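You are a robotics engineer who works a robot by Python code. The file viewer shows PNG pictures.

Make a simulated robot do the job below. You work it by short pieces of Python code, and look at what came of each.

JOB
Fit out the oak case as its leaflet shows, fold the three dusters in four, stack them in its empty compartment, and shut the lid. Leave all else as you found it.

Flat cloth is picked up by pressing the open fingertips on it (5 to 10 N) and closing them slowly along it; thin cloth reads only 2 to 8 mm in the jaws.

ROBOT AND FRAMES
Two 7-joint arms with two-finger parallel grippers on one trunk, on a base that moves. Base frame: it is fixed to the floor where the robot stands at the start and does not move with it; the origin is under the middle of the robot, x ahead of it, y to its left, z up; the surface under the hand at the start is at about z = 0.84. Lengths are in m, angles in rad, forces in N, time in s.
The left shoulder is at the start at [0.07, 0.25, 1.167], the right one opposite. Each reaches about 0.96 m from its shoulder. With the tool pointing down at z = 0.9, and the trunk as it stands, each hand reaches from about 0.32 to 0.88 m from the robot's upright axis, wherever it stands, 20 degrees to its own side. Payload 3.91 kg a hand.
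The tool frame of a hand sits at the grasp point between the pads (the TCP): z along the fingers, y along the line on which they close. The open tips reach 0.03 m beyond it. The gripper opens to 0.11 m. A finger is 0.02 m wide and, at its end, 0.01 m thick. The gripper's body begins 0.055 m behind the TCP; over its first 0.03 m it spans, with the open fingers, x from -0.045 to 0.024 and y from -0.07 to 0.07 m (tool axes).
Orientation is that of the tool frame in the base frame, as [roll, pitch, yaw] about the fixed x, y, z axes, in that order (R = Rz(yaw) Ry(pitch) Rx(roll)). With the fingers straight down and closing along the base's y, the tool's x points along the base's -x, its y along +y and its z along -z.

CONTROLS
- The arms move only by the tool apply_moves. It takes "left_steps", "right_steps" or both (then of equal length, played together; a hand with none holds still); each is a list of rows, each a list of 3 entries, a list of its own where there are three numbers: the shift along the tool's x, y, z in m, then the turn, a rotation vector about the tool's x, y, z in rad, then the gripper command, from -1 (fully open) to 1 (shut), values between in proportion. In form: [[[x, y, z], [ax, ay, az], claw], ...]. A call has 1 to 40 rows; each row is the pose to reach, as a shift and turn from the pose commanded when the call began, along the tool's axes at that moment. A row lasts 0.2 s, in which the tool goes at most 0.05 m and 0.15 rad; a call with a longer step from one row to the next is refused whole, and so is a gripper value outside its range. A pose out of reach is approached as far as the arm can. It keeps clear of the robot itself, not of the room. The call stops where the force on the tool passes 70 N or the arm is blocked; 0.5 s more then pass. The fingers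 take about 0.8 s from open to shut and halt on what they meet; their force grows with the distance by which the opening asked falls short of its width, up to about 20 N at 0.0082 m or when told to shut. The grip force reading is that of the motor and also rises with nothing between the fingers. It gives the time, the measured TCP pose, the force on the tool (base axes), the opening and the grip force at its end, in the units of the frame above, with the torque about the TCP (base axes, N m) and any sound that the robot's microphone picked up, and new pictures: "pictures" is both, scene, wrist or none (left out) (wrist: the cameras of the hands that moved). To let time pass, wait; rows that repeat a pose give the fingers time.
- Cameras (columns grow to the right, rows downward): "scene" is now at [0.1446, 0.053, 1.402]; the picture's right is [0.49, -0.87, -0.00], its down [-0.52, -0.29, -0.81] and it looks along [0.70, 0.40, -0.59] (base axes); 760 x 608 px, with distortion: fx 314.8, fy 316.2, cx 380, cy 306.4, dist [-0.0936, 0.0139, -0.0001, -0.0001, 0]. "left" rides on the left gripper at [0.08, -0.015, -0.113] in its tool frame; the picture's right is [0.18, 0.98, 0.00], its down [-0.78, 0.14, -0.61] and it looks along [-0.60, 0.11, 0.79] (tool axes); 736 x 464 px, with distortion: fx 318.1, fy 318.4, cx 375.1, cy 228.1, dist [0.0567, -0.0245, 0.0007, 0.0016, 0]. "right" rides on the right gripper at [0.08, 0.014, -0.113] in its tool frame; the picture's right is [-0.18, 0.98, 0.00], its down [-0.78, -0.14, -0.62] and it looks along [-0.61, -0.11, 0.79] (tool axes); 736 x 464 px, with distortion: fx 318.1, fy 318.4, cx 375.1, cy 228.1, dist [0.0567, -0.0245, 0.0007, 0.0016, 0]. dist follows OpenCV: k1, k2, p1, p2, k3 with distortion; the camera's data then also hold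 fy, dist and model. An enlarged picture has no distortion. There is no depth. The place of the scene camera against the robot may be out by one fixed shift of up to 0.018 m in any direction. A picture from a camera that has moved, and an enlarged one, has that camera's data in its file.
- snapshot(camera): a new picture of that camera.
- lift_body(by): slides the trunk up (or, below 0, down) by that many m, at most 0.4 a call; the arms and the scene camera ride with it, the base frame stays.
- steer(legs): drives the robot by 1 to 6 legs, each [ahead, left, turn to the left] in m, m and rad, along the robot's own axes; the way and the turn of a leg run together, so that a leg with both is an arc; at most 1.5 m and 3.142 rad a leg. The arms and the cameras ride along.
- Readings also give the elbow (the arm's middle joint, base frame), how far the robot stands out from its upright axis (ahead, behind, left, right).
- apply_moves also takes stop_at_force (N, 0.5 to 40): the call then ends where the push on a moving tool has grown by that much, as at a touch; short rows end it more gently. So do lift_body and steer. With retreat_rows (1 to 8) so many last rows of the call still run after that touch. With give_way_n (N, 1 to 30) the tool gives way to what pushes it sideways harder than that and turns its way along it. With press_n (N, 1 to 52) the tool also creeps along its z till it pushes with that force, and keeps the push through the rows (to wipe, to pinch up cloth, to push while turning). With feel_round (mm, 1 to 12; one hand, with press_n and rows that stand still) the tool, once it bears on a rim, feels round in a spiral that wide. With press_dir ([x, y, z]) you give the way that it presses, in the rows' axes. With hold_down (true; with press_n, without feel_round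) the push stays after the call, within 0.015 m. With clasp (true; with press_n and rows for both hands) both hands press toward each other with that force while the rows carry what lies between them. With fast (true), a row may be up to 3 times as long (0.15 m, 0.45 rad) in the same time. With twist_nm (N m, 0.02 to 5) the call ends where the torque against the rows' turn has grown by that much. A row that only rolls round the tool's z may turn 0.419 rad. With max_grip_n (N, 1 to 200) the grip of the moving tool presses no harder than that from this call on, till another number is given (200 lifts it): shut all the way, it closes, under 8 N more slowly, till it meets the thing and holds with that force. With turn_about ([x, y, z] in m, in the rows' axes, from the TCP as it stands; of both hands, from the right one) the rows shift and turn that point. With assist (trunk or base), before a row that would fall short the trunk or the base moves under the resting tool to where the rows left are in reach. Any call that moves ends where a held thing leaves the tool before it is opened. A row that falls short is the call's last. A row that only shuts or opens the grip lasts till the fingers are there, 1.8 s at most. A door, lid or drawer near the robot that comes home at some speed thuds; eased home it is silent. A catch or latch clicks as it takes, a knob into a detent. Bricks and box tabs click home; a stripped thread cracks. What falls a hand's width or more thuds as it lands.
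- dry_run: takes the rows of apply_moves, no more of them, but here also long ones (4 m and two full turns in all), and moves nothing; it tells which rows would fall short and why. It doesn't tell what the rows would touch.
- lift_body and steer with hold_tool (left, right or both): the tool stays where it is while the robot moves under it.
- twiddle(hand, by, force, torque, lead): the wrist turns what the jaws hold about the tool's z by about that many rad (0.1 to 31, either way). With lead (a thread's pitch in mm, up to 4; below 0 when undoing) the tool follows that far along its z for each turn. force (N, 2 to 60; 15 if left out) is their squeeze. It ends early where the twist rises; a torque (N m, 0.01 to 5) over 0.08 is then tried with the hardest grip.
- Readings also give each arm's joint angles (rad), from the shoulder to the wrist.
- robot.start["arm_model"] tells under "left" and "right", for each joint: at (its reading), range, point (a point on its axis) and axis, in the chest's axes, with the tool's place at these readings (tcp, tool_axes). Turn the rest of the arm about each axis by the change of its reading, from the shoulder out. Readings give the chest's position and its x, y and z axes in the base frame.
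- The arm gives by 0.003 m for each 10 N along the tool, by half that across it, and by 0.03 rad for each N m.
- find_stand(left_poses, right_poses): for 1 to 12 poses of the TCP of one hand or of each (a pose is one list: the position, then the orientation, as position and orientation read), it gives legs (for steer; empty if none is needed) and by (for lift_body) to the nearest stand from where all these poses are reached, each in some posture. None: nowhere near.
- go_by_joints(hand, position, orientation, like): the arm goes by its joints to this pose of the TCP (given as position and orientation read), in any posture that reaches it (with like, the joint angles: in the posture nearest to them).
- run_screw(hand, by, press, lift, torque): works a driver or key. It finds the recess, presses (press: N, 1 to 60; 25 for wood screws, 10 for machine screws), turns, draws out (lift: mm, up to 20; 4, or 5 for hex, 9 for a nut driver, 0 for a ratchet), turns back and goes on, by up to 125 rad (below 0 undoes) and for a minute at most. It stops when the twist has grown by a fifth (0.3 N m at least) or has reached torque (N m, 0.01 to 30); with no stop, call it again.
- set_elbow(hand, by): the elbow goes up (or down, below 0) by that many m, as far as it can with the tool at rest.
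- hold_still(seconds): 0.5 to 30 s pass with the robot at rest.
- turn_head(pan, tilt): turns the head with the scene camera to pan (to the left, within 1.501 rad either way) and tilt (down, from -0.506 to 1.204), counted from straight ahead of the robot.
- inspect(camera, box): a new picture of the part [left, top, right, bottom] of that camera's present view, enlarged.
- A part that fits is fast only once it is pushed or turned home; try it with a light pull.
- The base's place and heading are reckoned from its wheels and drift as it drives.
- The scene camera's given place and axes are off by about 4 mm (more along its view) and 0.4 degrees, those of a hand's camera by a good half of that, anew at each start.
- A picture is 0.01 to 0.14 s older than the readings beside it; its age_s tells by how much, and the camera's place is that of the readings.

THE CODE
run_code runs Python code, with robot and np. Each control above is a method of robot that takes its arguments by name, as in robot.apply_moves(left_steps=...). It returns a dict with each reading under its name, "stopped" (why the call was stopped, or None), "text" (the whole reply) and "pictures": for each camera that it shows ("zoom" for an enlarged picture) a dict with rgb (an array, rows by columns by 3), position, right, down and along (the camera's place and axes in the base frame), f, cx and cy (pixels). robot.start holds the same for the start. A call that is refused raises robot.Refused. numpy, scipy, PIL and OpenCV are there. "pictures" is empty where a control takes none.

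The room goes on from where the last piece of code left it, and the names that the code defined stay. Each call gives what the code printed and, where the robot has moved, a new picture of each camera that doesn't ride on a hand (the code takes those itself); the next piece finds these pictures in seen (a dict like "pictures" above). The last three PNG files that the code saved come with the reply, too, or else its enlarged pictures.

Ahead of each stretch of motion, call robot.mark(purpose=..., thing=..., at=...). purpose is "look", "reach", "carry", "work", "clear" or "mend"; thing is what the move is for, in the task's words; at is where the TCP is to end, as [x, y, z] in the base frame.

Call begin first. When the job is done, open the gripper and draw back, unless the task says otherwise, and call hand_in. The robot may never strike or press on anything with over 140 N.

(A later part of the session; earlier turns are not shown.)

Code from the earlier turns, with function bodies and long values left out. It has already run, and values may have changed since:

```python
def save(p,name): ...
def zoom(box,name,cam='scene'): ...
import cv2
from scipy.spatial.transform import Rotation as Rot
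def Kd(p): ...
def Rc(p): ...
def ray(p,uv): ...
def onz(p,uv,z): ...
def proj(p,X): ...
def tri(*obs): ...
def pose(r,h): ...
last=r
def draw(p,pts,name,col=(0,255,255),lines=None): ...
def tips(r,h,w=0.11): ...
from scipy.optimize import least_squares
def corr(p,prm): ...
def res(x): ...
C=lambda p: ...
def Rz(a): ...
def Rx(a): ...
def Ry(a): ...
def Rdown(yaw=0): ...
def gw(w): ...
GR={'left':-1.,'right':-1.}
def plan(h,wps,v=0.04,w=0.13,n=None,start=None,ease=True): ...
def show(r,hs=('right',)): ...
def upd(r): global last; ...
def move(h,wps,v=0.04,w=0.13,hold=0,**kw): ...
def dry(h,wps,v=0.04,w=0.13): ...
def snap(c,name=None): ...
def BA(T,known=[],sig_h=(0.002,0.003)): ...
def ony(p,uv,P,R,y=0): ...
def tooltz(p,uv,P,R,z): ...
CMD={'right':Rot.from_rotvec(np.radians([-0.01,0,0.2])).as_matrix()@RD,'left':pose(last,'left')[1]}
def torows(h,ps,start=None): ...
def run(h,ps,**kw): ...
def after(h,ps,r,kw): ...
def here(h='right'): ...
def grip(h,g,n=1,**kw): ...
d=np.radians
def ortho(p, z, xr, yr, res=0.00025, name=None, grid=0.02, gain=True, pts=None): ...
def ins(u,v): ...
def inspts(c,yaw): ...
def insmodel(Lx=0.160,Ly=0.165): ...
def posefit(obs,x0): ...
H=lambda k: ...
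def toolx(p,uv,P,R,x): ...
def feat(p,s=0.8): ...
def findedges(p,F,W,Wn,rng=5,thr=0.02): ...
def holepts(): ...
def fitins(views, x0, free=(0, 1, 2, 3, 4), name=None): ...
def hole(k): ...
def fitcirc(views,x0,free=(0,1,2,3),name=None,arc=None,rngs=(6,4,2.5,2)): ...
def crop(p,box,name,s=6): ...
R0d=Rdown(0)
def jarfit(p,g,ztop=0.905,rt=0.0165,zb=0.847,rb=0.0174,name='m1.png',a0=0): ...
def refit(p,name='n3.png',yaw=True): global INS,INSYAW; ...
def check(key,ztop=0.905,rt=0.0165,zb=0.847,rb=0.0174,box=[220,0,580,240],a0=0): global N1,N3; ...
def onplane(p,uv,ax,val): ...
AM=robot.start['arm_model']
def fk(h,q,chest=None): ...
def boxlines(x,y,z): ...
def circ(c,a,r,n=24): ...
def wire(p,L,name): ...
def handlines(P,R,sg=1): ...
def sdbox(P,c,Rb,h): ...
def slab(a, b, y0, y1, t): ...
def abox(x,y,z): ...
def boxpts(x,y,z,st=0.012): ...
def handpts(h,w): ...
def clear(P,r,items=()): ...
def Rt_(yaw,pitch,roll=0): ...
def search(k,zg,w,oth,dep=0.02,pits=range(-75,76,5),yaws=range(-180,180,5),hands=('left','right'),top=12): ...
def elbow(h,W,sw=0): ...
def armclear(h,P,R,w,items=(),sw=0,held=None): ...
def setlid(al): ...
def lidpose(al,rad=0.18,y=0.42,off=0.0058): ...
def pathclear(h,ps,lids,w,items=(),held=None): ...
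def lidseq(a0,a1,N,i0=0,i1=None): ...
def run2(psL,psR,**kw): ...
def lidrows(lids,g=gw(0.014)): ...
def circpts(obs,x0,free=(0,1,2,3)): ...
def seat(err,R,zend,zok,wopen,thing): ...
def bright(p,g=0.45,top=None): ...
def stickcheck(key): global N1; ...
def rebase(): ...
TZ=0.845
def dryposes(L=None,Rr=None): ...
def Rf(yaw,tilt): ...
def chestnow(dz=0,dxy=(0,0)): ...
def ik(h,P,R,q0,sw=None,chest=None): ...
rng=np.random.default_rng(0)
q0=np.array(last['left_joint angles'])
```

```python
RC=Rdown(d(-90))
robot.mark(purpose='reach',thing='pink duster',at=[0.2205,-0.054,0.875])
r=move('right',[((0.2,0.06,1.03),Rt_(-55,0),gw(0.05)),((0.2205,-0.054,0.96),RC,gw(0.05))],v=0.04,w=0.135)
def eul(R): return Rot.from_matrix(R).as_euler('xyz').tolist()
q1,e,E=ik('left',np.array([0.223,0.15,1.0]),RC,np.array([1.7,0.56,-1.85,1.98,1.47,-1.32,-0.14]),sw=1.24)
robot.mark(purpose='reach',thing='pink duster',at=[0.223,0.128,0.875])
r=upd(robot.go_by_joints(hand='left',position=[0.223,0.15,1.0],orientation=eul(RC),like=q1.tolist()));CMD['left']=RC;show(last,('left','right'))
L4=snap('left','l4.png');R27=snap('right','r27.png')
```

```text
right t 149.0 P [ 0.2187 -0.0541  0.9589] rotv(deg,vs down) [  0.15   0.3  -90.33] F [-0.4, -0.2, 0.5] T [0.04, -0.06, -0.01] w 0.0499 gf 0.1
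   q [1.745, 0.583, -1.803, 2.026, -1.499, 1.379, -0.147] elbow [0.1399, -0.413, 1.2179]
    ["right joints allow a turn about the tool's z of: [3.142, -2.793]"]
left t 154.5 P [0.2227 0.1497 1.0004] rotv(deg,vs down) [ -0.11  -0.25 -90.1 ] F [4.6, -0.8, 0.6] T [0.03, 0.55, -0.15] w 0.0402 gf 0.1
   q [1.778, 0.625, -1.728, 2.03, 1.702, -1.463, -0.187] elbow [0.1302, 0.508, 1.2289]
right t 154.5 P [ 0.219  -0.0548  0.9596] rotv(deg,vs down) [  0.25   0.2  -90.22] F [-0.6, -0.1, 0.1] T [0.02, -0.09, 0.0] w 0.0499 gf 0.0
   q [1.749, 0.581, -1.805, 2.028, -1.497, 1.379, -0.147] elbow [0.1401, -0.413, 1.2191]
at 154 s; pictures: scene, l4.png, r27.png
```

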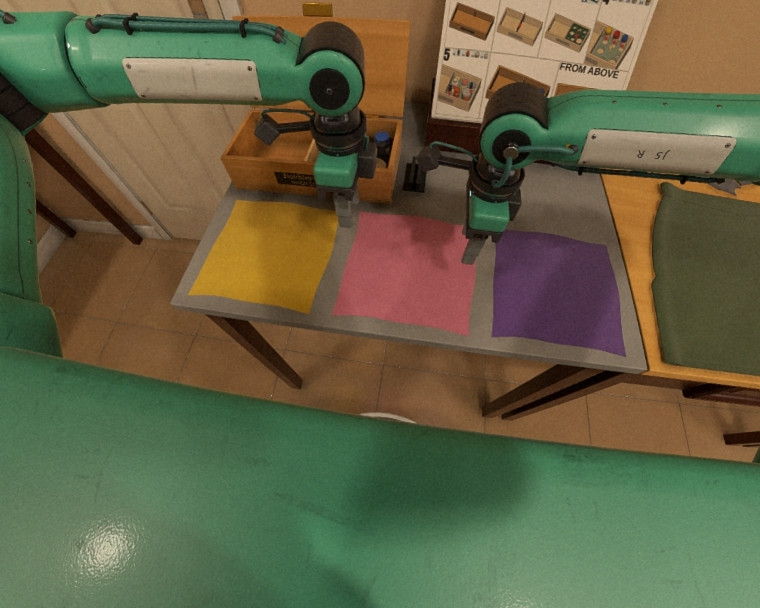

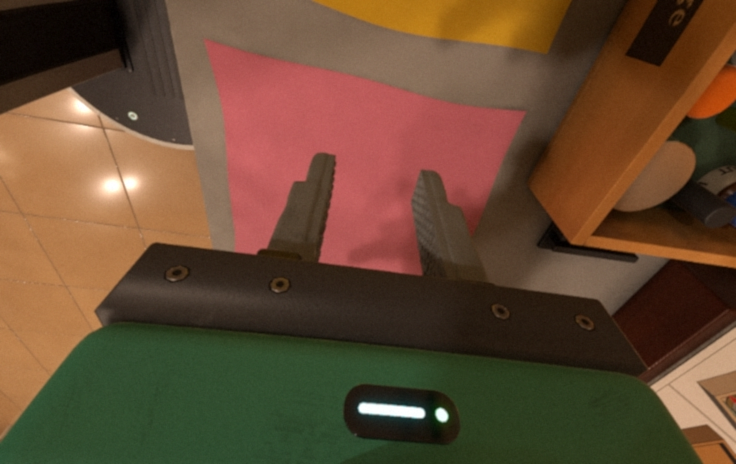

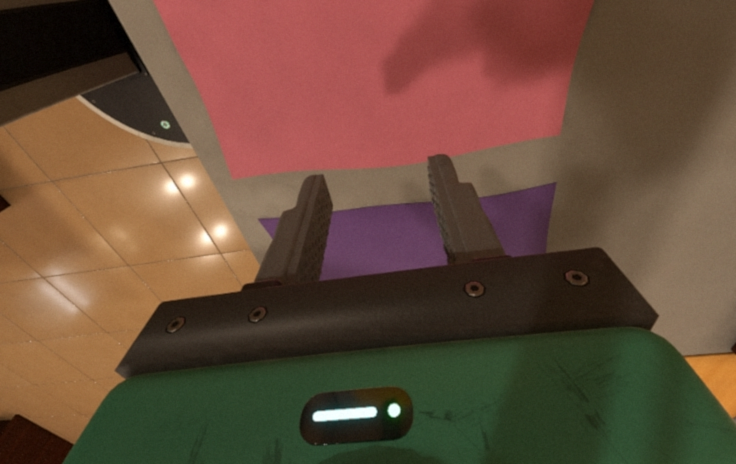

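```python
def cmask(p,col):
    hsv=cv2.cvtColor(cv2.GaussianBlur(p['rgb'],(0,0),0.8),cv2.COLOR_RGB2HSV).astype(int);H,S,V=hsv[...,0],hsv[...,1],hsv[...,2]
    if col=='pink': return ((H>=165)|(H<=5))&(S>95)&(V>50)
    if col=='purple': return (H>=125)&(H<=172)&(S>60)&(V>25)
    if col=='yellow': return (H>=18)&(H<=28)&(S>190)&(V>70)
def cols(p,col,z,xr,yr,ys):
    im=ortho(p,z,xr,yr,res=0.0005,grid=None);m=cmask({'rgb':im},col)
    for y in ys:
        j=int((yr[1]-y)/0.0005);idx=np.where(m[:,j])[0]
        if len(idx): a,b=xr[1]-idx.max()*0.0005,xr[1]-idx.min()*0.0005;print('  y',y,'x',round(a,4),round(b,4),'mid',round((a+b)/2,4),'len',round(b-a,4))
print('left',onz(L4,(204,39),TZ),onz(L4,(526,111),TZ));cols(L4,'pink',TZ,(0.06,0.37),(-0.12,0.19),[0.155,0.128,0.1,0.07])
print('right',onz(R27,(231,178),TZ),onz(R27,(560,134),TZ));cols(R27,'pink',TZ,(0.06,0.37),(-0.12,0.19),[-0.02,-0.04,-0.054,-0.07])
Pl,Rl=pose(last,'left')
F4=zoom([290,135,460,243],'f4.png','left');draw(F4,tips(last,'left',0.0402),'f4.png')
```

```text
left [0.0946 0.1714 0.845 ] [0.3464 0.1646 0.845 ]
  y 0.155 x 0.097 0.346 mid 0.2215 len 0.249
  y 0.128 x 0.1005 0.3455 mid 0.223 len 0.245
  y 0.1 x 0.1005 0.347 mid 0.2237 len 0.2465
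  y 0.07 x 0.099 0.349 mid 0.224 len 0.25
right [ 0.0961 -0.0787  0.845 ] [ 0.349  -0.0891  0.845 ]
  y -0.02 x 0.1045 0.3515 mid 0.228 len 0.247
  y -0.04 x 0.1025 0.3485 mid 0.2255 len 0.246
  y -0.054 x 0.1005 0.348 mid 0.2242 len 0.2475
  y -0.07 x 0.098 0.3485 mid 0.2232 len 0.2505
at 154 s; pictures: f4.png
```

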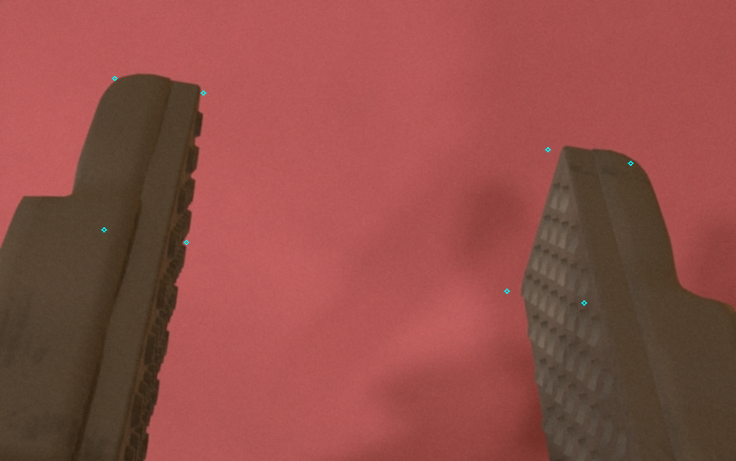

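```python
def move2(wL,wR,v=0.04,w=0.13,hold=0,**kw):
    n=max(len(plan('left',wL,v,w)),len(plan('right',wR,v,w)))
    a=plan('left',wL,v,w,n=n);b=plan('right',wR,v,w,n=n)
    return run2(a+[a[-1]]*hold,b+[b[-1]]*hold,**kw)
def still(hs,gs,**kw):
    r=robot.apply_moves(**{h+'_steps':[[[0,0,0],[0,0,0],float(g)] for g in gs] for h in hs},**kw);upd(r)
    for h in hs: GR[h]=gs[-1]
    show(last,hs);return r
W0=0.05
r=move2([((0.2215,0.131,0.92),RC,gw(W0)),((0.2215,0.130,0.881),RC,gw(W0))],[((0.2245,-0.056,0.91),RC,gw(W0)),((0.2245,-0.056,0.881),RC,gw(W0))],v=0.03)
robot.mark(purpose='work',thing='pink duster: pinch its centre line',at=[0.2215,0.130,0.874])
r=still(('left','right'),[gw(W0)]*5,press_n=7)
L5=snap('left','l5.png');R28=snap('right','r28.png')
```

```text
left t 156.9 P [0.2218 0.1295 0.8812] rotv(deg,vs down) [ -0.34   0.16 -90.1 ] F [5.0, -0.5, 0.8] T [-0.02, 0.59, -0.14] w 0.0506 gf 0.0
   q [1.595, 0.548, -1.847, 1.981, 1.484, -1.321, -0.131] elbow [0.152, 0.482, 1.1669]
right t 156.9 P [ 0.2244 -0.0542  0.8804] rotv(deg,vs down) [  0.25   0.2  -90.22] F [-0.3, -0.3, 0.3] T [0.05, -0.03, 0.0] w 0.0499 gf 0.1
   q [1.628, 0.553, -1.89, 1.981, -1.644, 1.281, -0.138] elbow [0.1498, -0.4031, 1.1781]
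    ["left joints allow a turn about the tool's z of: [2.793, -3.142]", "right joints allow a turn about the tool's z of: [3.142, -2.793]"]
left t 158.3 P [0.2214 0.1296 0.8734] rotv(deg,vs down) [  0.07  -0.07 -89.99] F [4.4, 0.6, 10.3] T [0.17, 0.68, -0.16] w 0.0506 gf 0.0
   q [1.581, 0.545, -1.854, 1.976, 1.463, -1.312, -0.126] elbow [0.153, 0.4809, 1.1618]
right t 158.3 P [ 0.2241 -0.0545  0.873 ] rotv(deg,vs down) [  0.39  -0.03 -90.28] F [-0.8, -0.7, 7.1] T [-0.05, -0.25, -0.03] w 0.0499 gf 0.1
   q [1.616, 0.552, -1.897, 1.976, -1.665, 1.272, -0.134] elbow [0.151, -0.4029, 1.1729]
    ["left joints allow a turn about the tool's z of: [2.793, -3.142]", "right joints allow a turn about the tool's z of: [3.142, -2.793]"]
at 158 s; pictures: scene, l5.png, r28.png
```

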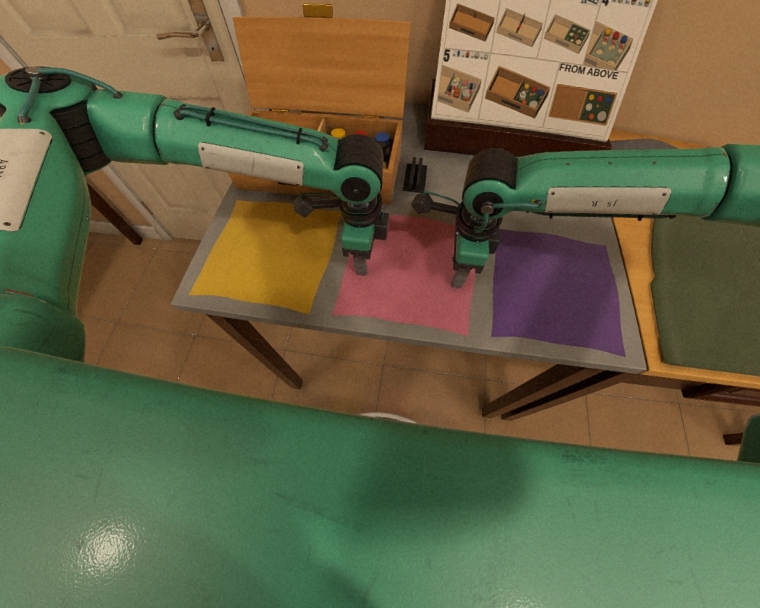

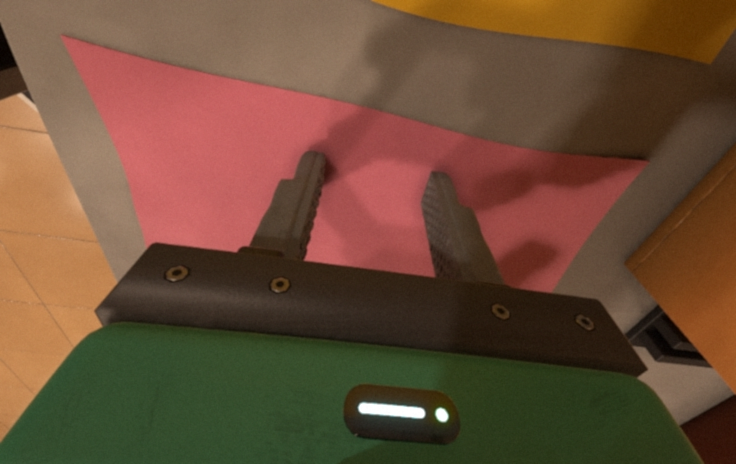

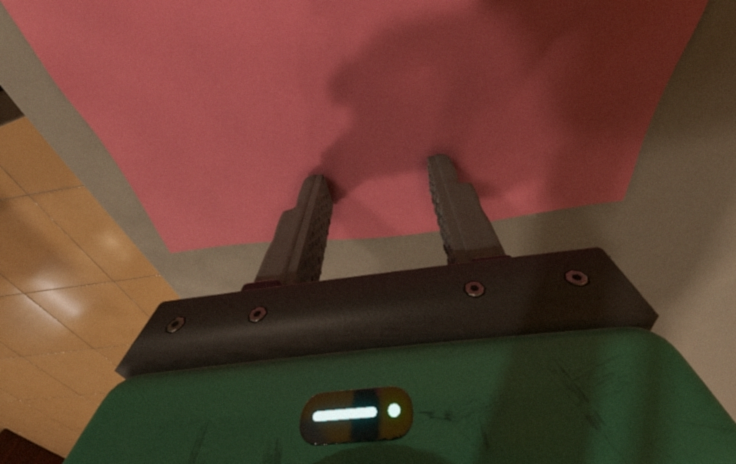

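```python
def bal(h,F0,T0):
    F=np.array(last[h+'_wrist_force'])-F0;T=np.array(last[h+'_ft_torque'])-T0
    x=(-0.03*F[0]-T[1])/max(F[2],0.5);y=(T[0]-0.03*F[1])/max(F[2],0.5)
    print(h,'dF',F,'centre of pressure x,y',round(x,4),round(y,4));return x,y
ZERO={'left':(np.array([5.0,-0.5,0.8]),np.array([-0.02,0.59,-0.14])),'right':(np.array([-0.3,-0.3,0.3]),np.array([0.05,-0.03,0.0]))}
RCr=Ry(d(-0.6))@RC
a=[(here('left'),RC,gw(W0))]*4;b=[(here('right'),RCr,gw(W0))]*4
r=run2(a,b,press_n=7)
for h in ZERO: bal(h,*ZERO[h])
```

```text
left t 159.3 P [0.2214 0.1296 0.8734] rotv(deg,vs down) [  0.07  -0.07 -89.99] F [5.1, 0.3, 6.9] T [0.11, 0.58, -0.14] w 0.0506 gf 0.1
   q [1.581, 0.545, -1.854, 1.976, 1.463, -1.312, -0.126] elbow [0.153, 0.4809, 1.1618]
right t 159.3 P [ 0.2245 -0.0542  0.8729] rotv(deg,vs down) [  0.52  -0.34 -90.27] F [-1.2, -1.3, 7.6] T [-0.06, -0.16, -0.03] w 0.0498 gf 0.1
   q [1.616, 0.55, -1.897, 1.976, -1.669, 1.274, -0.129] elbow [0.1508, -0.4021, 1.173]
    ["left joints allow a turn about the tool's z of: [2.793, -3.142]", "right joints allow a turn about the tool's z of: [3.142, -2.793]"]
left dF [0.1 0.8 6.1] centre of pressure x,y 0.0011 0.0174
right dF [-0.9 -1.   7.3] centre of pressure x,y 0.0215 -0.011
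at 159 s; pictures: scene
```

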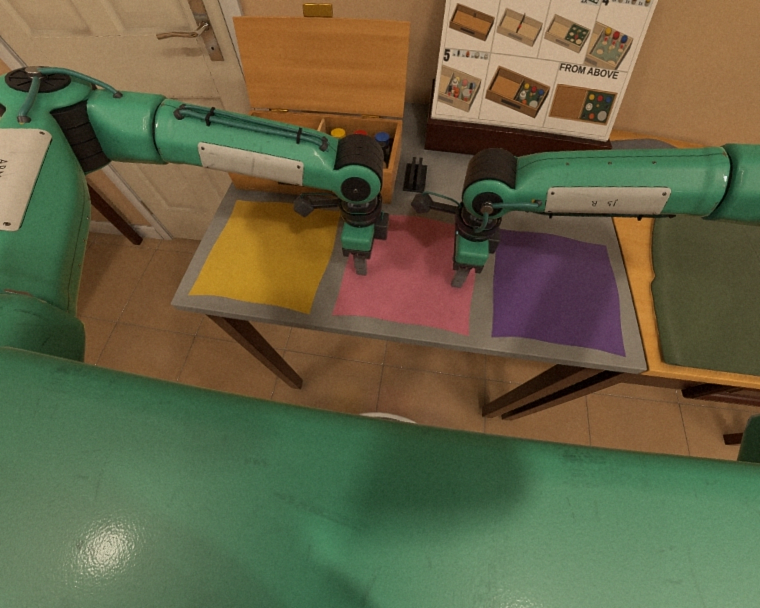

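```python
RCr=Ry(d(-1.2))@RC
gs=[gw(W0)]*2+[gw(w) for w in np.linspace(W0,0,11)[1:]]+[1.]*2
r=run2([(here('left'),RC,g) for g in gs],[(here('right'),RCr,g) for g in gs],press_n=7)
L5=snap('left','l5.png');R28=snap('right','r28.png');Y0=zoom([310,180,510,350],'y0.png')
```

```text
left t 168.9 P [0.2211 0.1293 0.8734] rotv(deg,vs down) [  0.25  -0.07 -89.7 ] F [5.1, 0.0, 7.1] T [0.05, 0.61, -0.14] w 0.0053 gf 3.1
   q [1.58, 0.545, -1.852, 1.977, 1.459, -1.314, -0.117] elbow [0.1531, 0.4811, 1.1608]
right t 168.9 P [ 0.224  -0.0532  0.8727] rotv(deg,vs down) [  0.88  -0.88 -89.93] F [-0.9, -0.6, 7.0] T [-0.03, -0.06, -0.01] w 0.005 gf 2.1
   q [1.616, 0.548, -1.897, 1.983, -1.681, 1.276, -0.126] elbow [0.151, -0.401, 1.1728]
    ["left joints allow a turn about the tool's z of: [2.793, -3.142]", "right joints allow a turn about the tool's z of: [3.142, -2.793]"]
at 169 s; pictures: scene, l5.png, r28.png, y0.png
```

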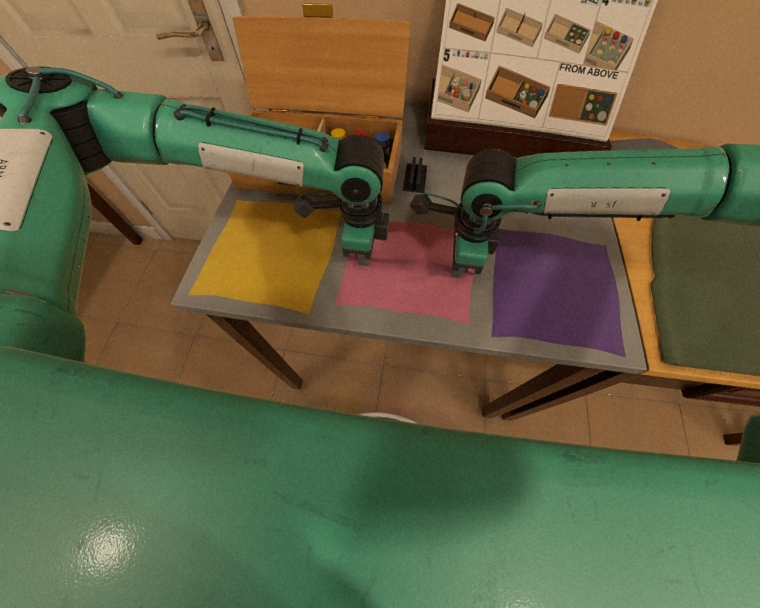

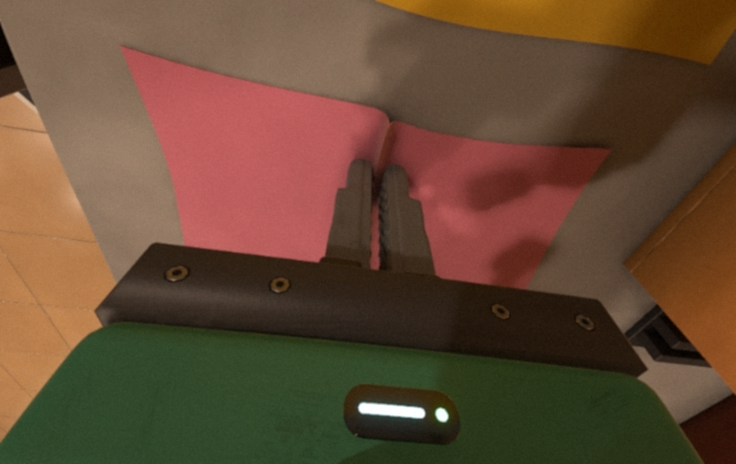

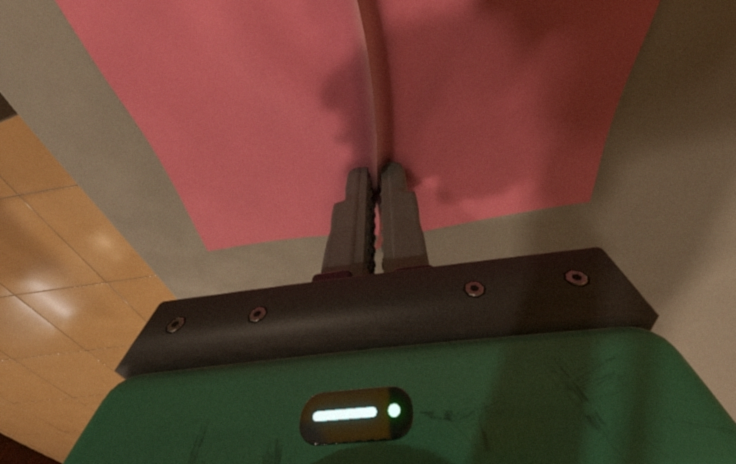

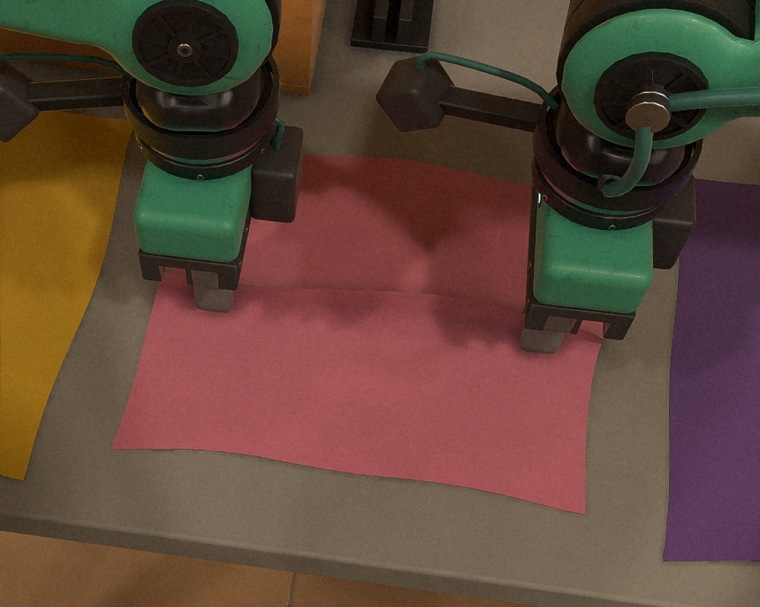

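```python
print(onz(L5,(122,46),TZ),onz(L5,(611,150),TZ),here('left'))
print(onz(R28,(208,250),TZ),onz(R28,(592,202),TZ),here('right'))
cols(L5,'pink',TZ,(0.06,0.37),(-0.12,0.19),[0.155,0.128,0.1])
cols(R28,'pink',TZ,(0.06,0.37),(-0.12,0.19),[-0.02,-0.054,-0.07])
robot.mark(purpose='work',thing='pink duster: lift by the centre line to fold it in half',at=[0.2215,0.130,1.0])
pl,pr=here('left'),here('right')
r=move2([((pl[0],0.130,0.895),RC,1.)],[((pr[0],-0.0545,0.895),RCr,1.)],v=0.008)
L5=snap('left','l5.png');R28=snap('right','r28.png')
```

```text
[0.1162 0.1703 0.845 ] [0.3264 0.1657 0.845 ] [0.2211 0.1293 0.8734]
[ 0.1207 -0.0801  0.845 ] [ 0.3346 -0.0877  0.845 ] [ 0.224  -0.0532  0.8727]
  y 0.155 x 0.118 0.324 mid 0.221 len 0.206
  y 0.128 x 0.122 0.326 mid 0.224 len 0.204
  y 0.1 x 0.1225 0.3275 mid 0.225 len 0.205
  y -0.02 x 0.127 0.334 mid 0.2305 len 0.207
  y -0.054 x 0.1235 0.332 mid 0.2278 len 0.2085
  y -0.07 x 0.1215 0.3325 mid 0.227 len 0.211
left t 170.6 P [0.2219 0.1308 0.8918] rotv(deg,vs down) [  0.07  -0.07 -89.76] F [5.0, -2.0, 0.1] T [-0.03, 0.6, -0.14] w 0.0019 gf 20.1
   q [1.604, 0.555, -1.829, 1.991, 1.491, -1.339, -0.124] elbow [0.1508, 0.4851, 1.1702]
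right t 170.6 P [ 0.2244 -0.0559  0.8926] rotv(deg,vs down) [  1.11  -0.3  -89.88] F [-0.5, 1.2, 0.1] T [0.07, -0.07, -0.02] w 0.0019 gf 19.5
   q [1.642, 0.567, -1.873, 2.0, -1.644, 1.295, -0.138] elbow [0.147, -0.4079, 1.1829]
    ["left joints allow a turn about the tool's z of: [2.793, -3.142]", "right joints allow a turn about the tool's z of: [3.142, -2.793]"]
at 171 s; pictures: scene, l5.png, r28.png
```

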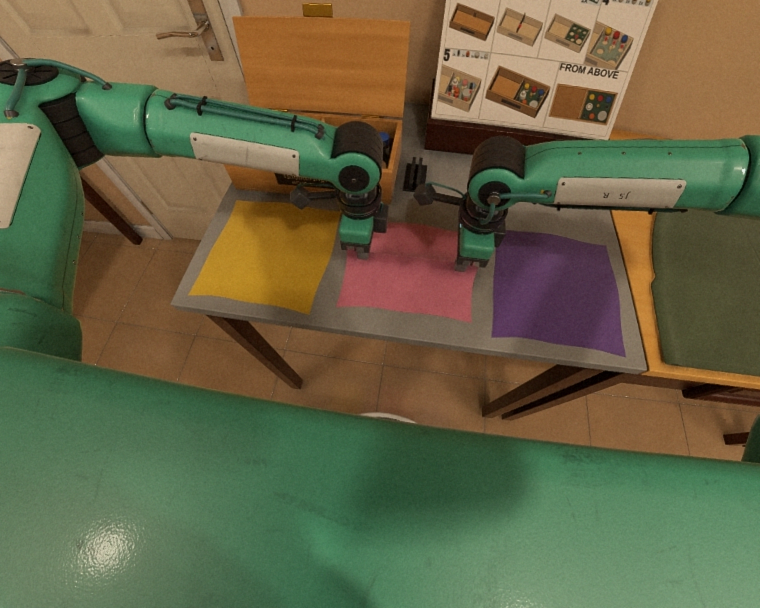

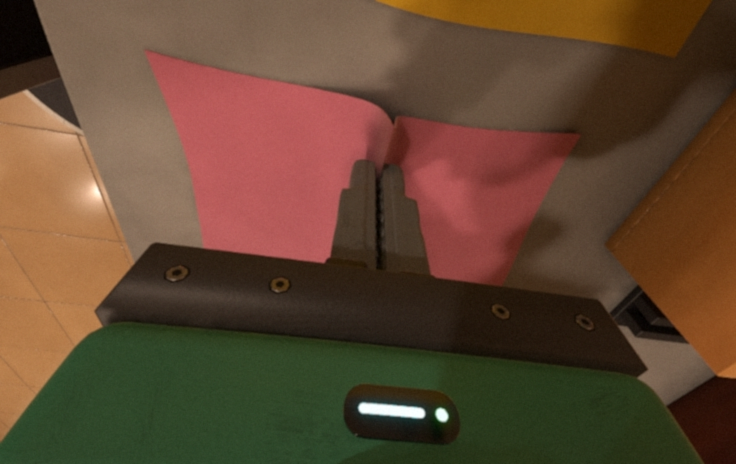

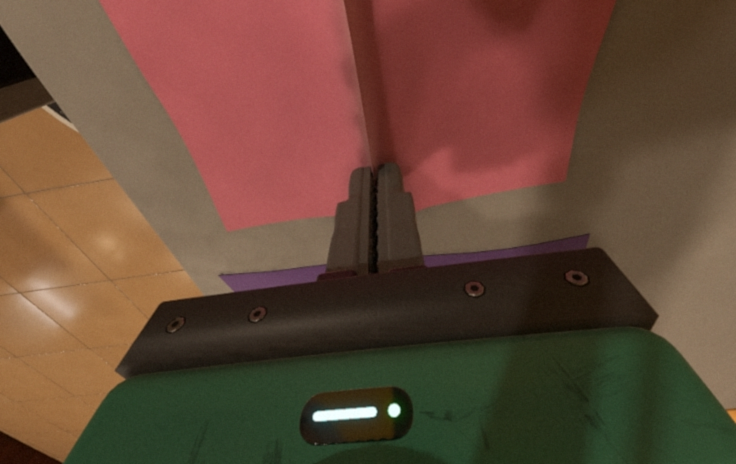

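```python
r=move2([((0.225,0.1295,0.94),RC,1.),((0.25,0.1295,0.995),RC,1.)],[((0.227,-0.055,0.94),RCr,1.),((0.252,-0.055,0.995),RCr,1.)],v=0.018)
L5=snap('left','l5.png');R28=snap('right','r28.png');Y0=zoom([310,160,510,330],'y0.png')
```

```text
left t 172.6 P [0.2501 0.1298 0.9941] rotv(deg,vs down) [  0.16   0.02 -89.76] F [4.5, -0.7, 0.3] T [-0.02, 0.53, -0.15] w 0.0019 gf 20.7
   q [1.745, 0.557, -1.716, 1.927, 1.686, -1.471, -0.213] elbow [0.146, 0.4848, 1.221]
right t 172.6 P [ 0.2526 -0.0551  0.9955] rotv(deg,vs down) [  1.02  -0.57 -90.22] F [-0.9, -0.2, 0.2] T [0.04, -0.12, -0.01] w 0.0019 gf 19.8
   q [1.785, 0.571, -1.763, 1.936, -1.447, 1.428, -0.227] elbow [0.14, -0.4089, 1.2339]
    ["left joints allow a turn about the tool's z of: [2.793, -3.491]", "right joints allow a turn about the tool's z of: [3.491, -2.618]"]
at 173 s; pictures: scene, l5.png, r28.png, y0.png
```

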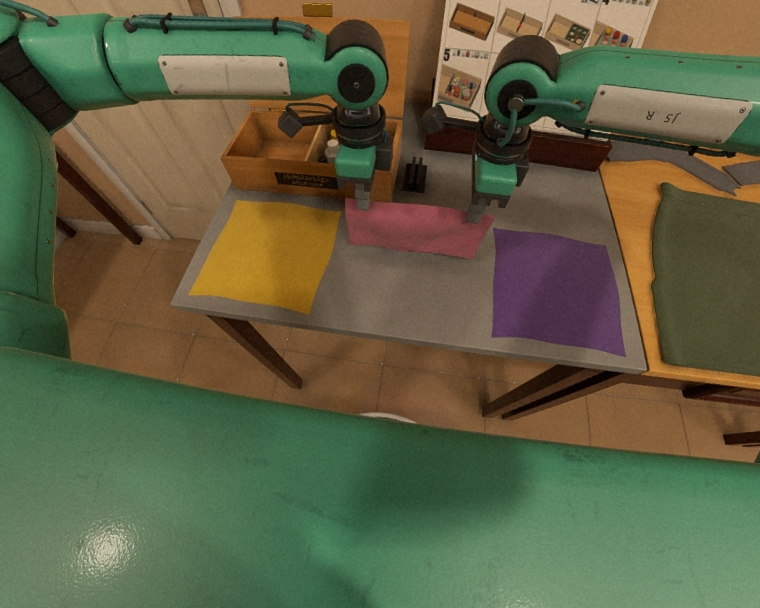

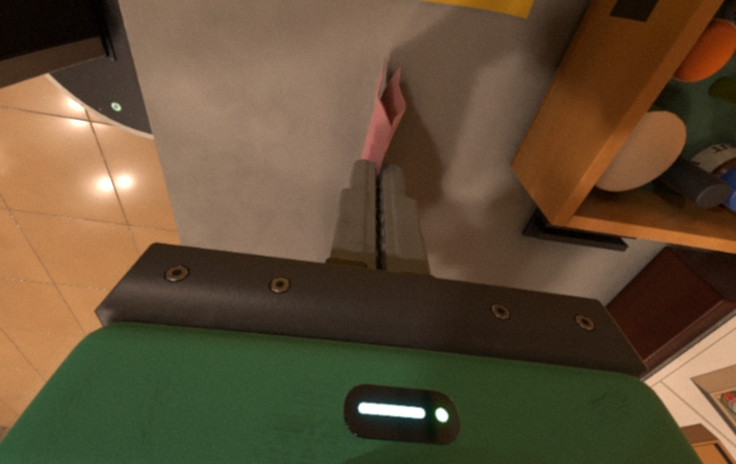

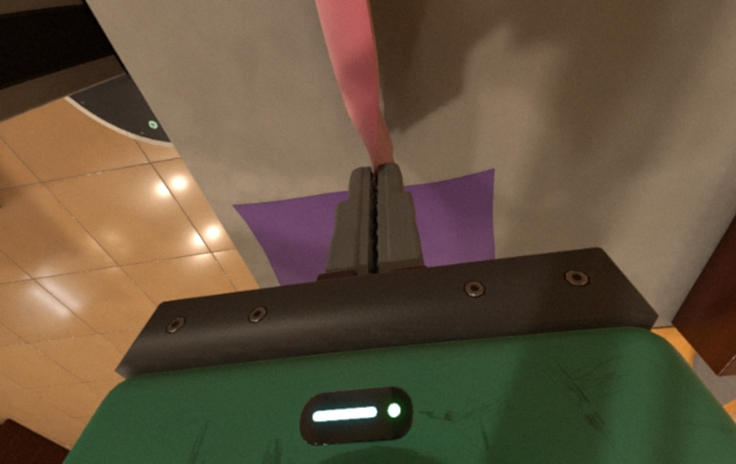

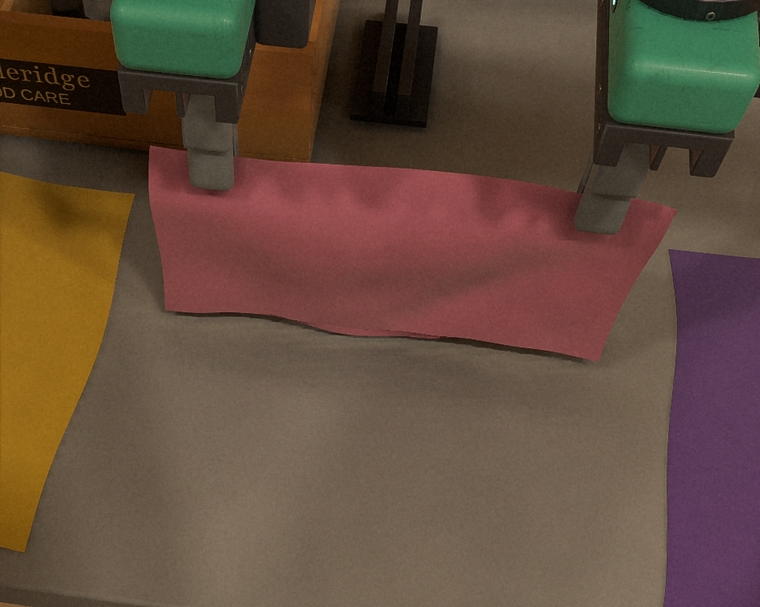

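```python
def tipp(x,y,z,R): return np.array([x,y,z])-R[:,2]*0.03
def laywps(y,x0,Rb,sg=-1,tl=30):
    o=[]
    for dx,z,t in [(0.010,0.945,4),(0.055,0.902,17),(0.112,0.857,tl)]:
        R=Ry(d(sg*t))@Rb;o.append((tipp(x0+sg*dx,y,z,R),R,1.))
    return o
wL=laywps(0.1295,0.25,RC);wR=laywps(-0.055,0.252,RCr)
n=12;a=plan('left',wL,n=n);b=plan('right',wR,n=n)
t=robot.dry_run(left_steps=torows('left',a),right_steps=torows('right',b))['text'];print(t)
if t.startswith('every'):
    robot.mark(purpose='work',thing='pink duster: lay it down folded in half',at=wL[-1][0].tolist())
    r=run2(a,b)
    L5=snap('left','l5.png');R28=snap('right','r28.png');Y0=zoom([310,200,510,370],'y0.png')
```

```text
every row is in reach
left t 176.6 P [0.1232 0.1294 0.884 ] rotv(deg,vs down) [ 23.19 -23.56 -87.76] F [4.1, -1.7, 0.7] T [-0.1, 0.46, -0.1] w 0.0019 gf 20.4
   q [1.576, 0.471, -2.007, 2.456, 0.763, -1.548, 0.529] elbow [0.1658, 0.456, 1.1569]
right t 176.6 P [ 0.1237 -0.0544  0.882 ] rotv(deg,vs down) [ 24.7  -24.26 -88.05] F [-0.2, 1.2, 0.4] T [0.04, 0.02, 0.01] w 0.0019 gf 20.4
   q [1.593, 0.475, -2.047, 2.466, -2.417, 1.541, 0.56] elbow [0.164, -0.377, 1.162]
    ["left joints allow a turn about the tool's z of: [4.189, -3.142]", "right joints allow a turn about the tool's z of: [3.142, -4.189]"]
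at 177 s; pictures: scene, l5.png, r28.png, y0.png
```

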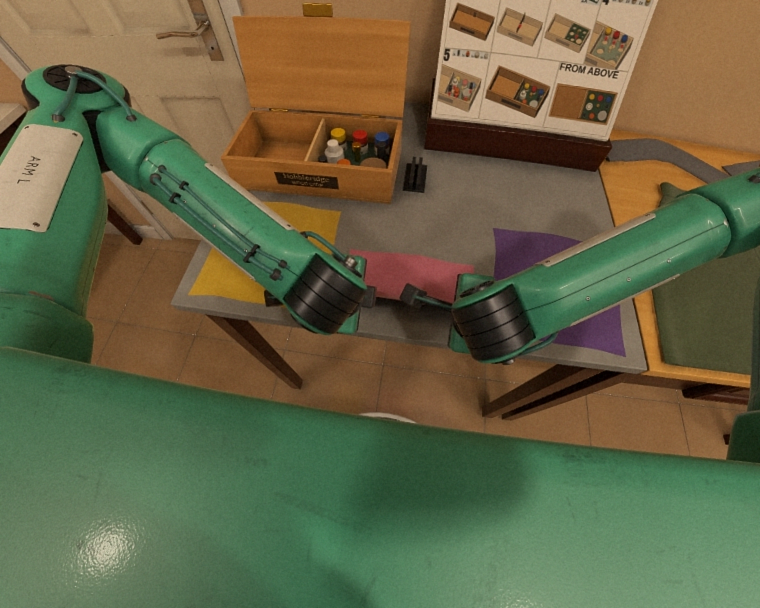

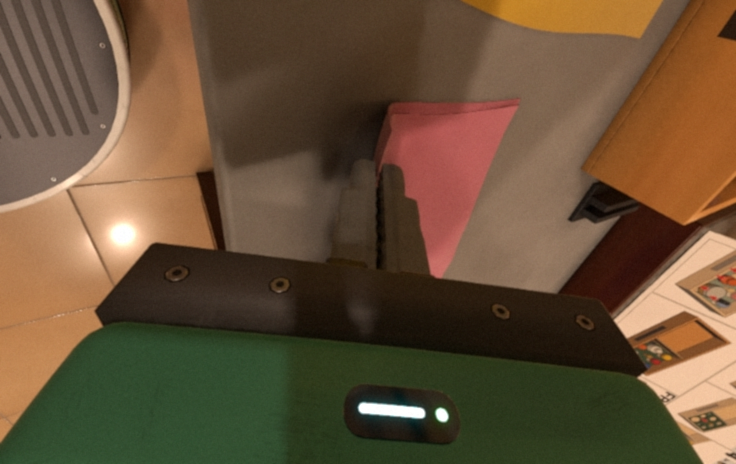

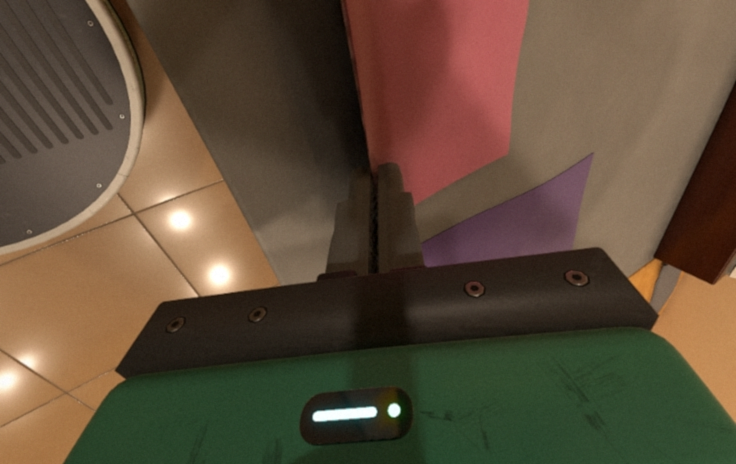

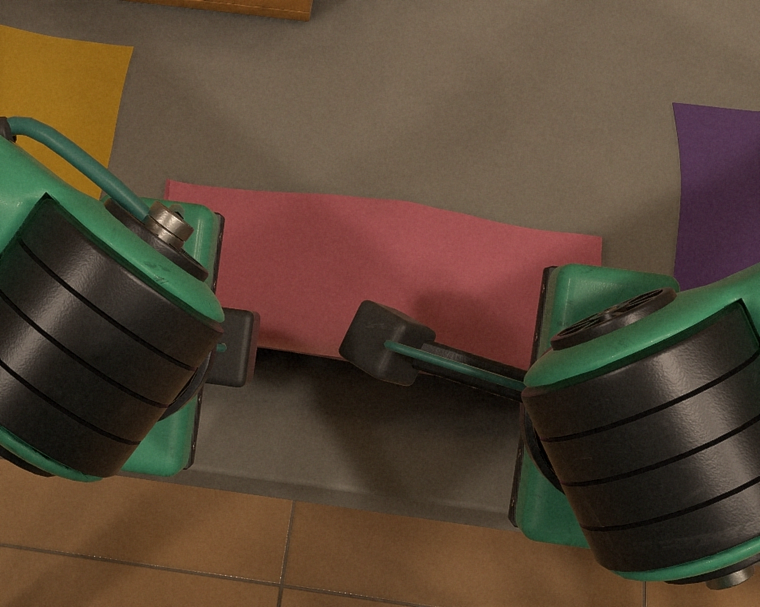

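```python
robot.mark(purpose='clear',thing='pink duster',at=[0.125,0.13,0.96])
still(('left','right'),[gw(0.016)])
def offwps(y,Rb,x1,sg=-1):
    R1_=Ry(d(sg*24))@Rb;R2_=Ry(d(sg*10))@Rb
    return [(tipp(x1+sg*0.014,y,0.88,R1_),R1_,gw(0.02)),(tipp(x1+sg*0.012,y,0.92,R2_),R2_,gw(0.03))]
wL=offwps(0.1295,RC,0.138)+[((0.165,0.07,0.975),Rt_(-35,0),gw(0.05)),((0.18,0.04,0.955),R0d,gw(0.06))]
wR=offwps(-0.055,RCr,0.14)+[((0.17,-0.17,0.99),RCr,gw(0.05)),((0.2,-0.24,1.0),RCr,gw(0.05))]
n=17;a=plan('left',wL,n=n)
b=plan('right',wR,n=12);b+=[b[-1]]*(n-12)
b=plan('right',wR[:2],n=5);b+=plan('right',wR[2:],n=8,start=b[-1][:2]);b+=[b[-1]]*(n-len(b))
b=[(p,R,max(g,gw(0.05)) if i<5 else gw(0.05)) for i,(p,R,g) in enumerate(b)]
for i in range(n): print(a[i][0].round(3),b[i][0].round(3))
t=robot.dry_run(left_steps=torows('left',a),right_steps=torows('right',b))['text'];print(t)
```

```text
left t 177.2 P [0.1231 0.1292 0.8843] rotv(deg,vs down) [ 23.14 -23.44 -87.85] F [4.4, -0.5, 0.8] T [-0.08, 0.48, -0.09] w 0.016 gf 0.0
   q [1.576, 0.471, -2.005, 2.456, 0.766, -1.548, 0.529] elbow [0.1651, 0.456, 1.1571]
right t 177.2 P [ 0.1236 -0.0547  0.8822] rotv(deg,vs down) [ 24.7  -24.26 -88.05] F [-0.3, -0.2, 0.6] T [0.04, 0.0, 0.01] w 0.016 gf 0.1
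   q [1.595, 0.476, -2.046, 2.468, -2.414, 1.541, 0.559] elbow [0.164, -0.377, 1.1629]
    ["left joints allow a turn about the tool's z of: [4.189, -3.142]", "right joints allow a turn about the tool's z of: [3.142, -4.189]"]
[0.114 0.129 0.9  ] [ 0.117 -0.055  0.894]
[0.114 0.13  0.926] [ 0.113 -0.055  0.913]
[0.119 0.13  0.947] [ 0.114 -0.055  0.93 ]
[0.124 0.129 0.954] [ 0.119 -0.055  0.944]
[0.13  0.125 0.959] [ 0.122 -0.055  0.949]
[0.136 0.118 0.964] [ 0.128 -0.069  0.956]
[0.142 0.11  0.968] [ 0.139 -0.095  0.967]
[0.148 0.1   0.971] [ 0.149 -0.121  0.977]
[0.154 0.09  0.973] [ 0.16  -0.147  0.985]
[0.159 0.081 0.974] [ 0.172 -0.174  0.991]
[0.163 0.073 0.975] [ 0.183 -0.201  0.995]
[0.167 0.066 0.975] [ 0.195 -0.228  0.999]
[0.171 0.06  0.973] [ 0.2  -0.24  1.  ]
[0.174 0.054 0.969] [ 0.2  -0.24  1.  ]
[0.177 0.048 0.964] [ 0.2  -0.24  1.  ]
[0.179 0.042 0.958] [ 0.2  -0.24  1.  ]
[0.18  0.04  0.955] [ 0.2  -0.24  1.  ]
every row is in reach
at 177 s; pictures: scene
```

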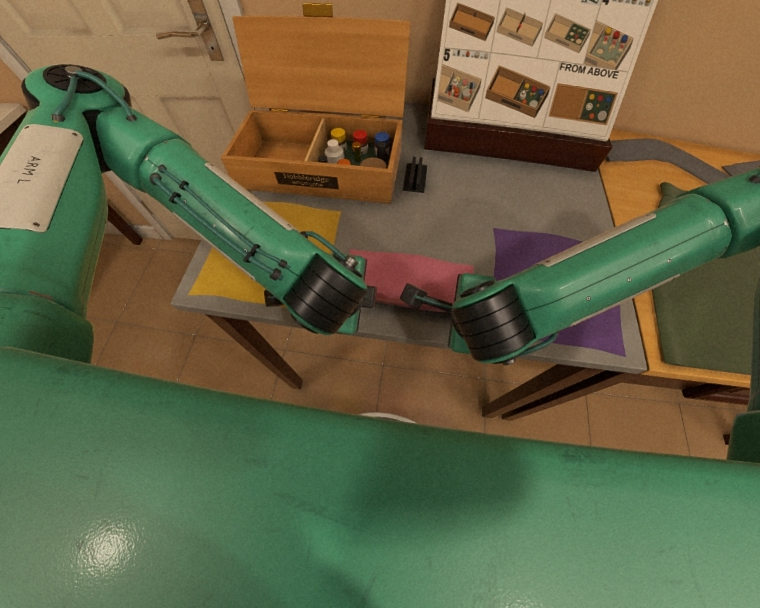

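```python
robot.mark(purpose='reach',thing='pink duster, second fold',at=[0.18,0.04,0.875])
r=run2(a,b)
L5=snap('left','l5.png');Y0=zoom([310,200,510,370],'y0.png')
_=ortho(L5,TZ+0.001,(0.08,0.30),(-0.12,0.20),res=0.0004,name='o1.png',grid=0.02)
```

```text
left t 181.7 P [0.1794 0.0405 0.9545] rotv(deg,vs down) [ 0.21 -0.11 -0.21] F [0.0, -0.2, 0.1] T [0.02, -0.01, 0.01] w 0.0589 gf 0.0
   q [1.663, 0.347, -1.71, 2.0, 1.6, -1.44, 1.642] elbow [0.1819, 0.408, 1.195]
right t 181.7 P [ 0.1998 -0.2405  0.9992] rotv(deg,vs down) [  1.02  -0.57 -89.87] F [-0.4, 0.0, 0.0] T [0.02, -0.07, -0.01] w 0.0501 gf 0.2
   q [1.862, 1.084, -1.824, 2.175, -1.473, 1.487, -0.503] elbow [-0.0029, -0.5541, 1.2162]
    ["left joints allow a turn about the tool's z of: [4.538, -1.396]", "right joints allow a turn about the tool's z of: [3.491, -2.443]"]
at 182 s; pictures: scene, l5.png, y0.png, o1.png
```

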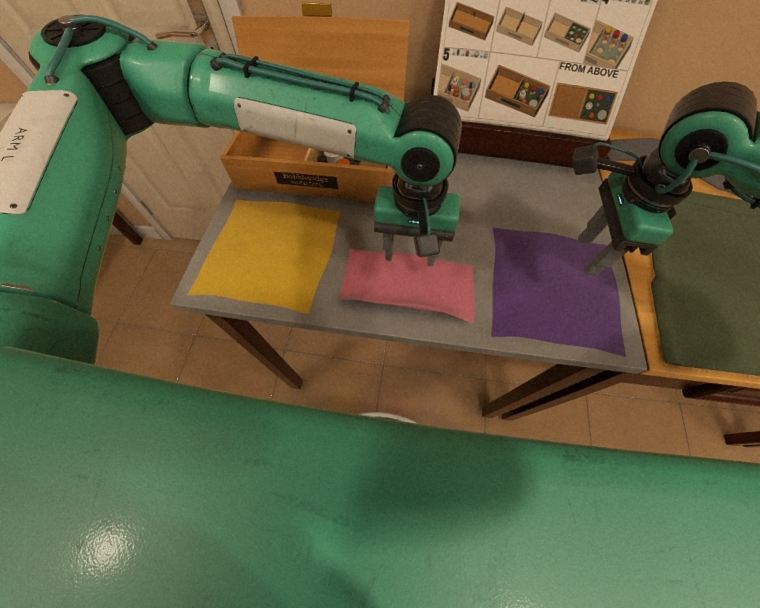

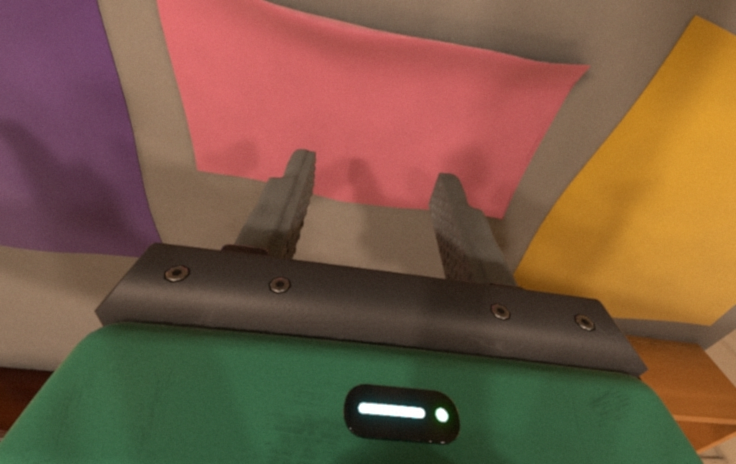

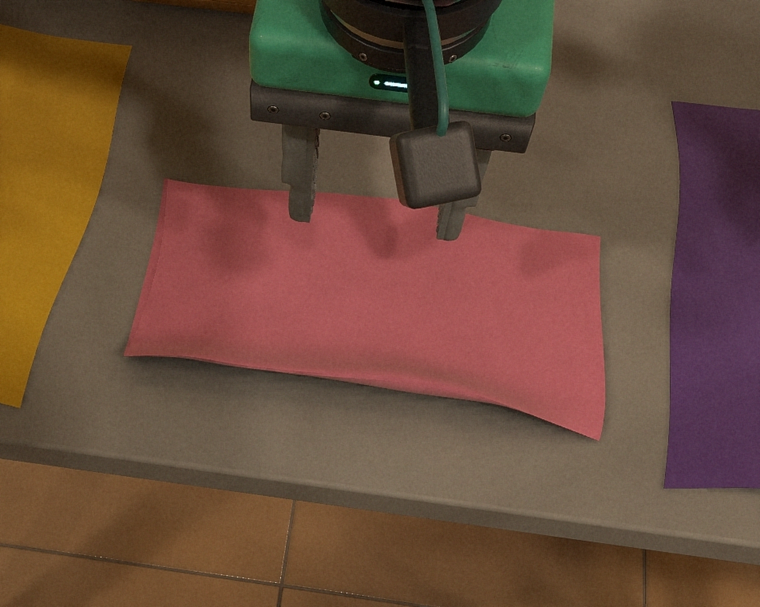

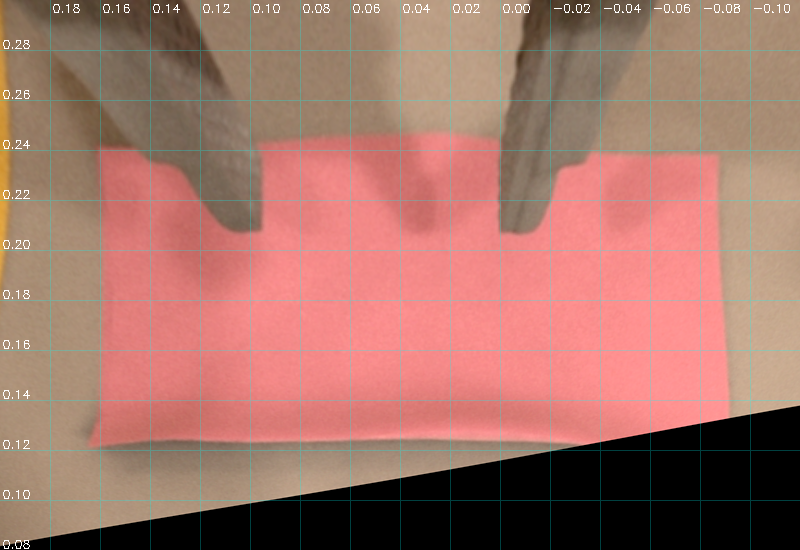

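```python
W1_=0.052
r=move('left',[((0.185,0.036,0.91),R0d,gw(W1_)),((0.185,0.036,0.882),R0d,gw(W1_))],v=0.03)
ZERO['left']=(np.array(last['left_wrist_force']),np.array(last['left_ft_torque']))
robot.mark(purpose='work',thing='pink duster: pinch the strip at its middle',at=[0.185,0.036,0.875])
r=still(('left',),[gw(W1_)]*5,press_n=8)
bal('left',*ZERO['left'])
L5=snap('left','l5.png')
```

```text
left t 182.8 P [0.1849 0.0359 0.8819] rotv(deg,vs down) [ 0.32 -0.   -0.09] F [-0.1, -0.8, 0.5] T [0.11, -0.02, 0.0] w 0.0522 gf 0.1
   q [1.566, 0.318, -1.806, 1.948, 1.475, -1.358, 1.641] elbow [0.1868, 0.3969, 1.1559]
    ["left joints allow a turn about the tool's z of: [4.538, -1.396]"]
left t 184.0 P [0.1847 0.0358 0.8734] rotv(deg,vs down) [ 0.09 -0.11 -0.09] F [0.3, 0.8, 7.6] T [-0.05, -0.03, 0.0] w 0.052 gf 0.0
   q [1.552, 0.318, -1.813, 1.944, 1.454, -1.347, 1.641] elbow [0.187, 0.3971, 1.1501]
    ["left joints allow a turn about the tool's z of: [4.538, -1.396]"]
left dF [0.4 1.6 7.1] centre of pressure x,y -0.0003 -0.0293
at 184 s; pictures: scene, l5.png
```

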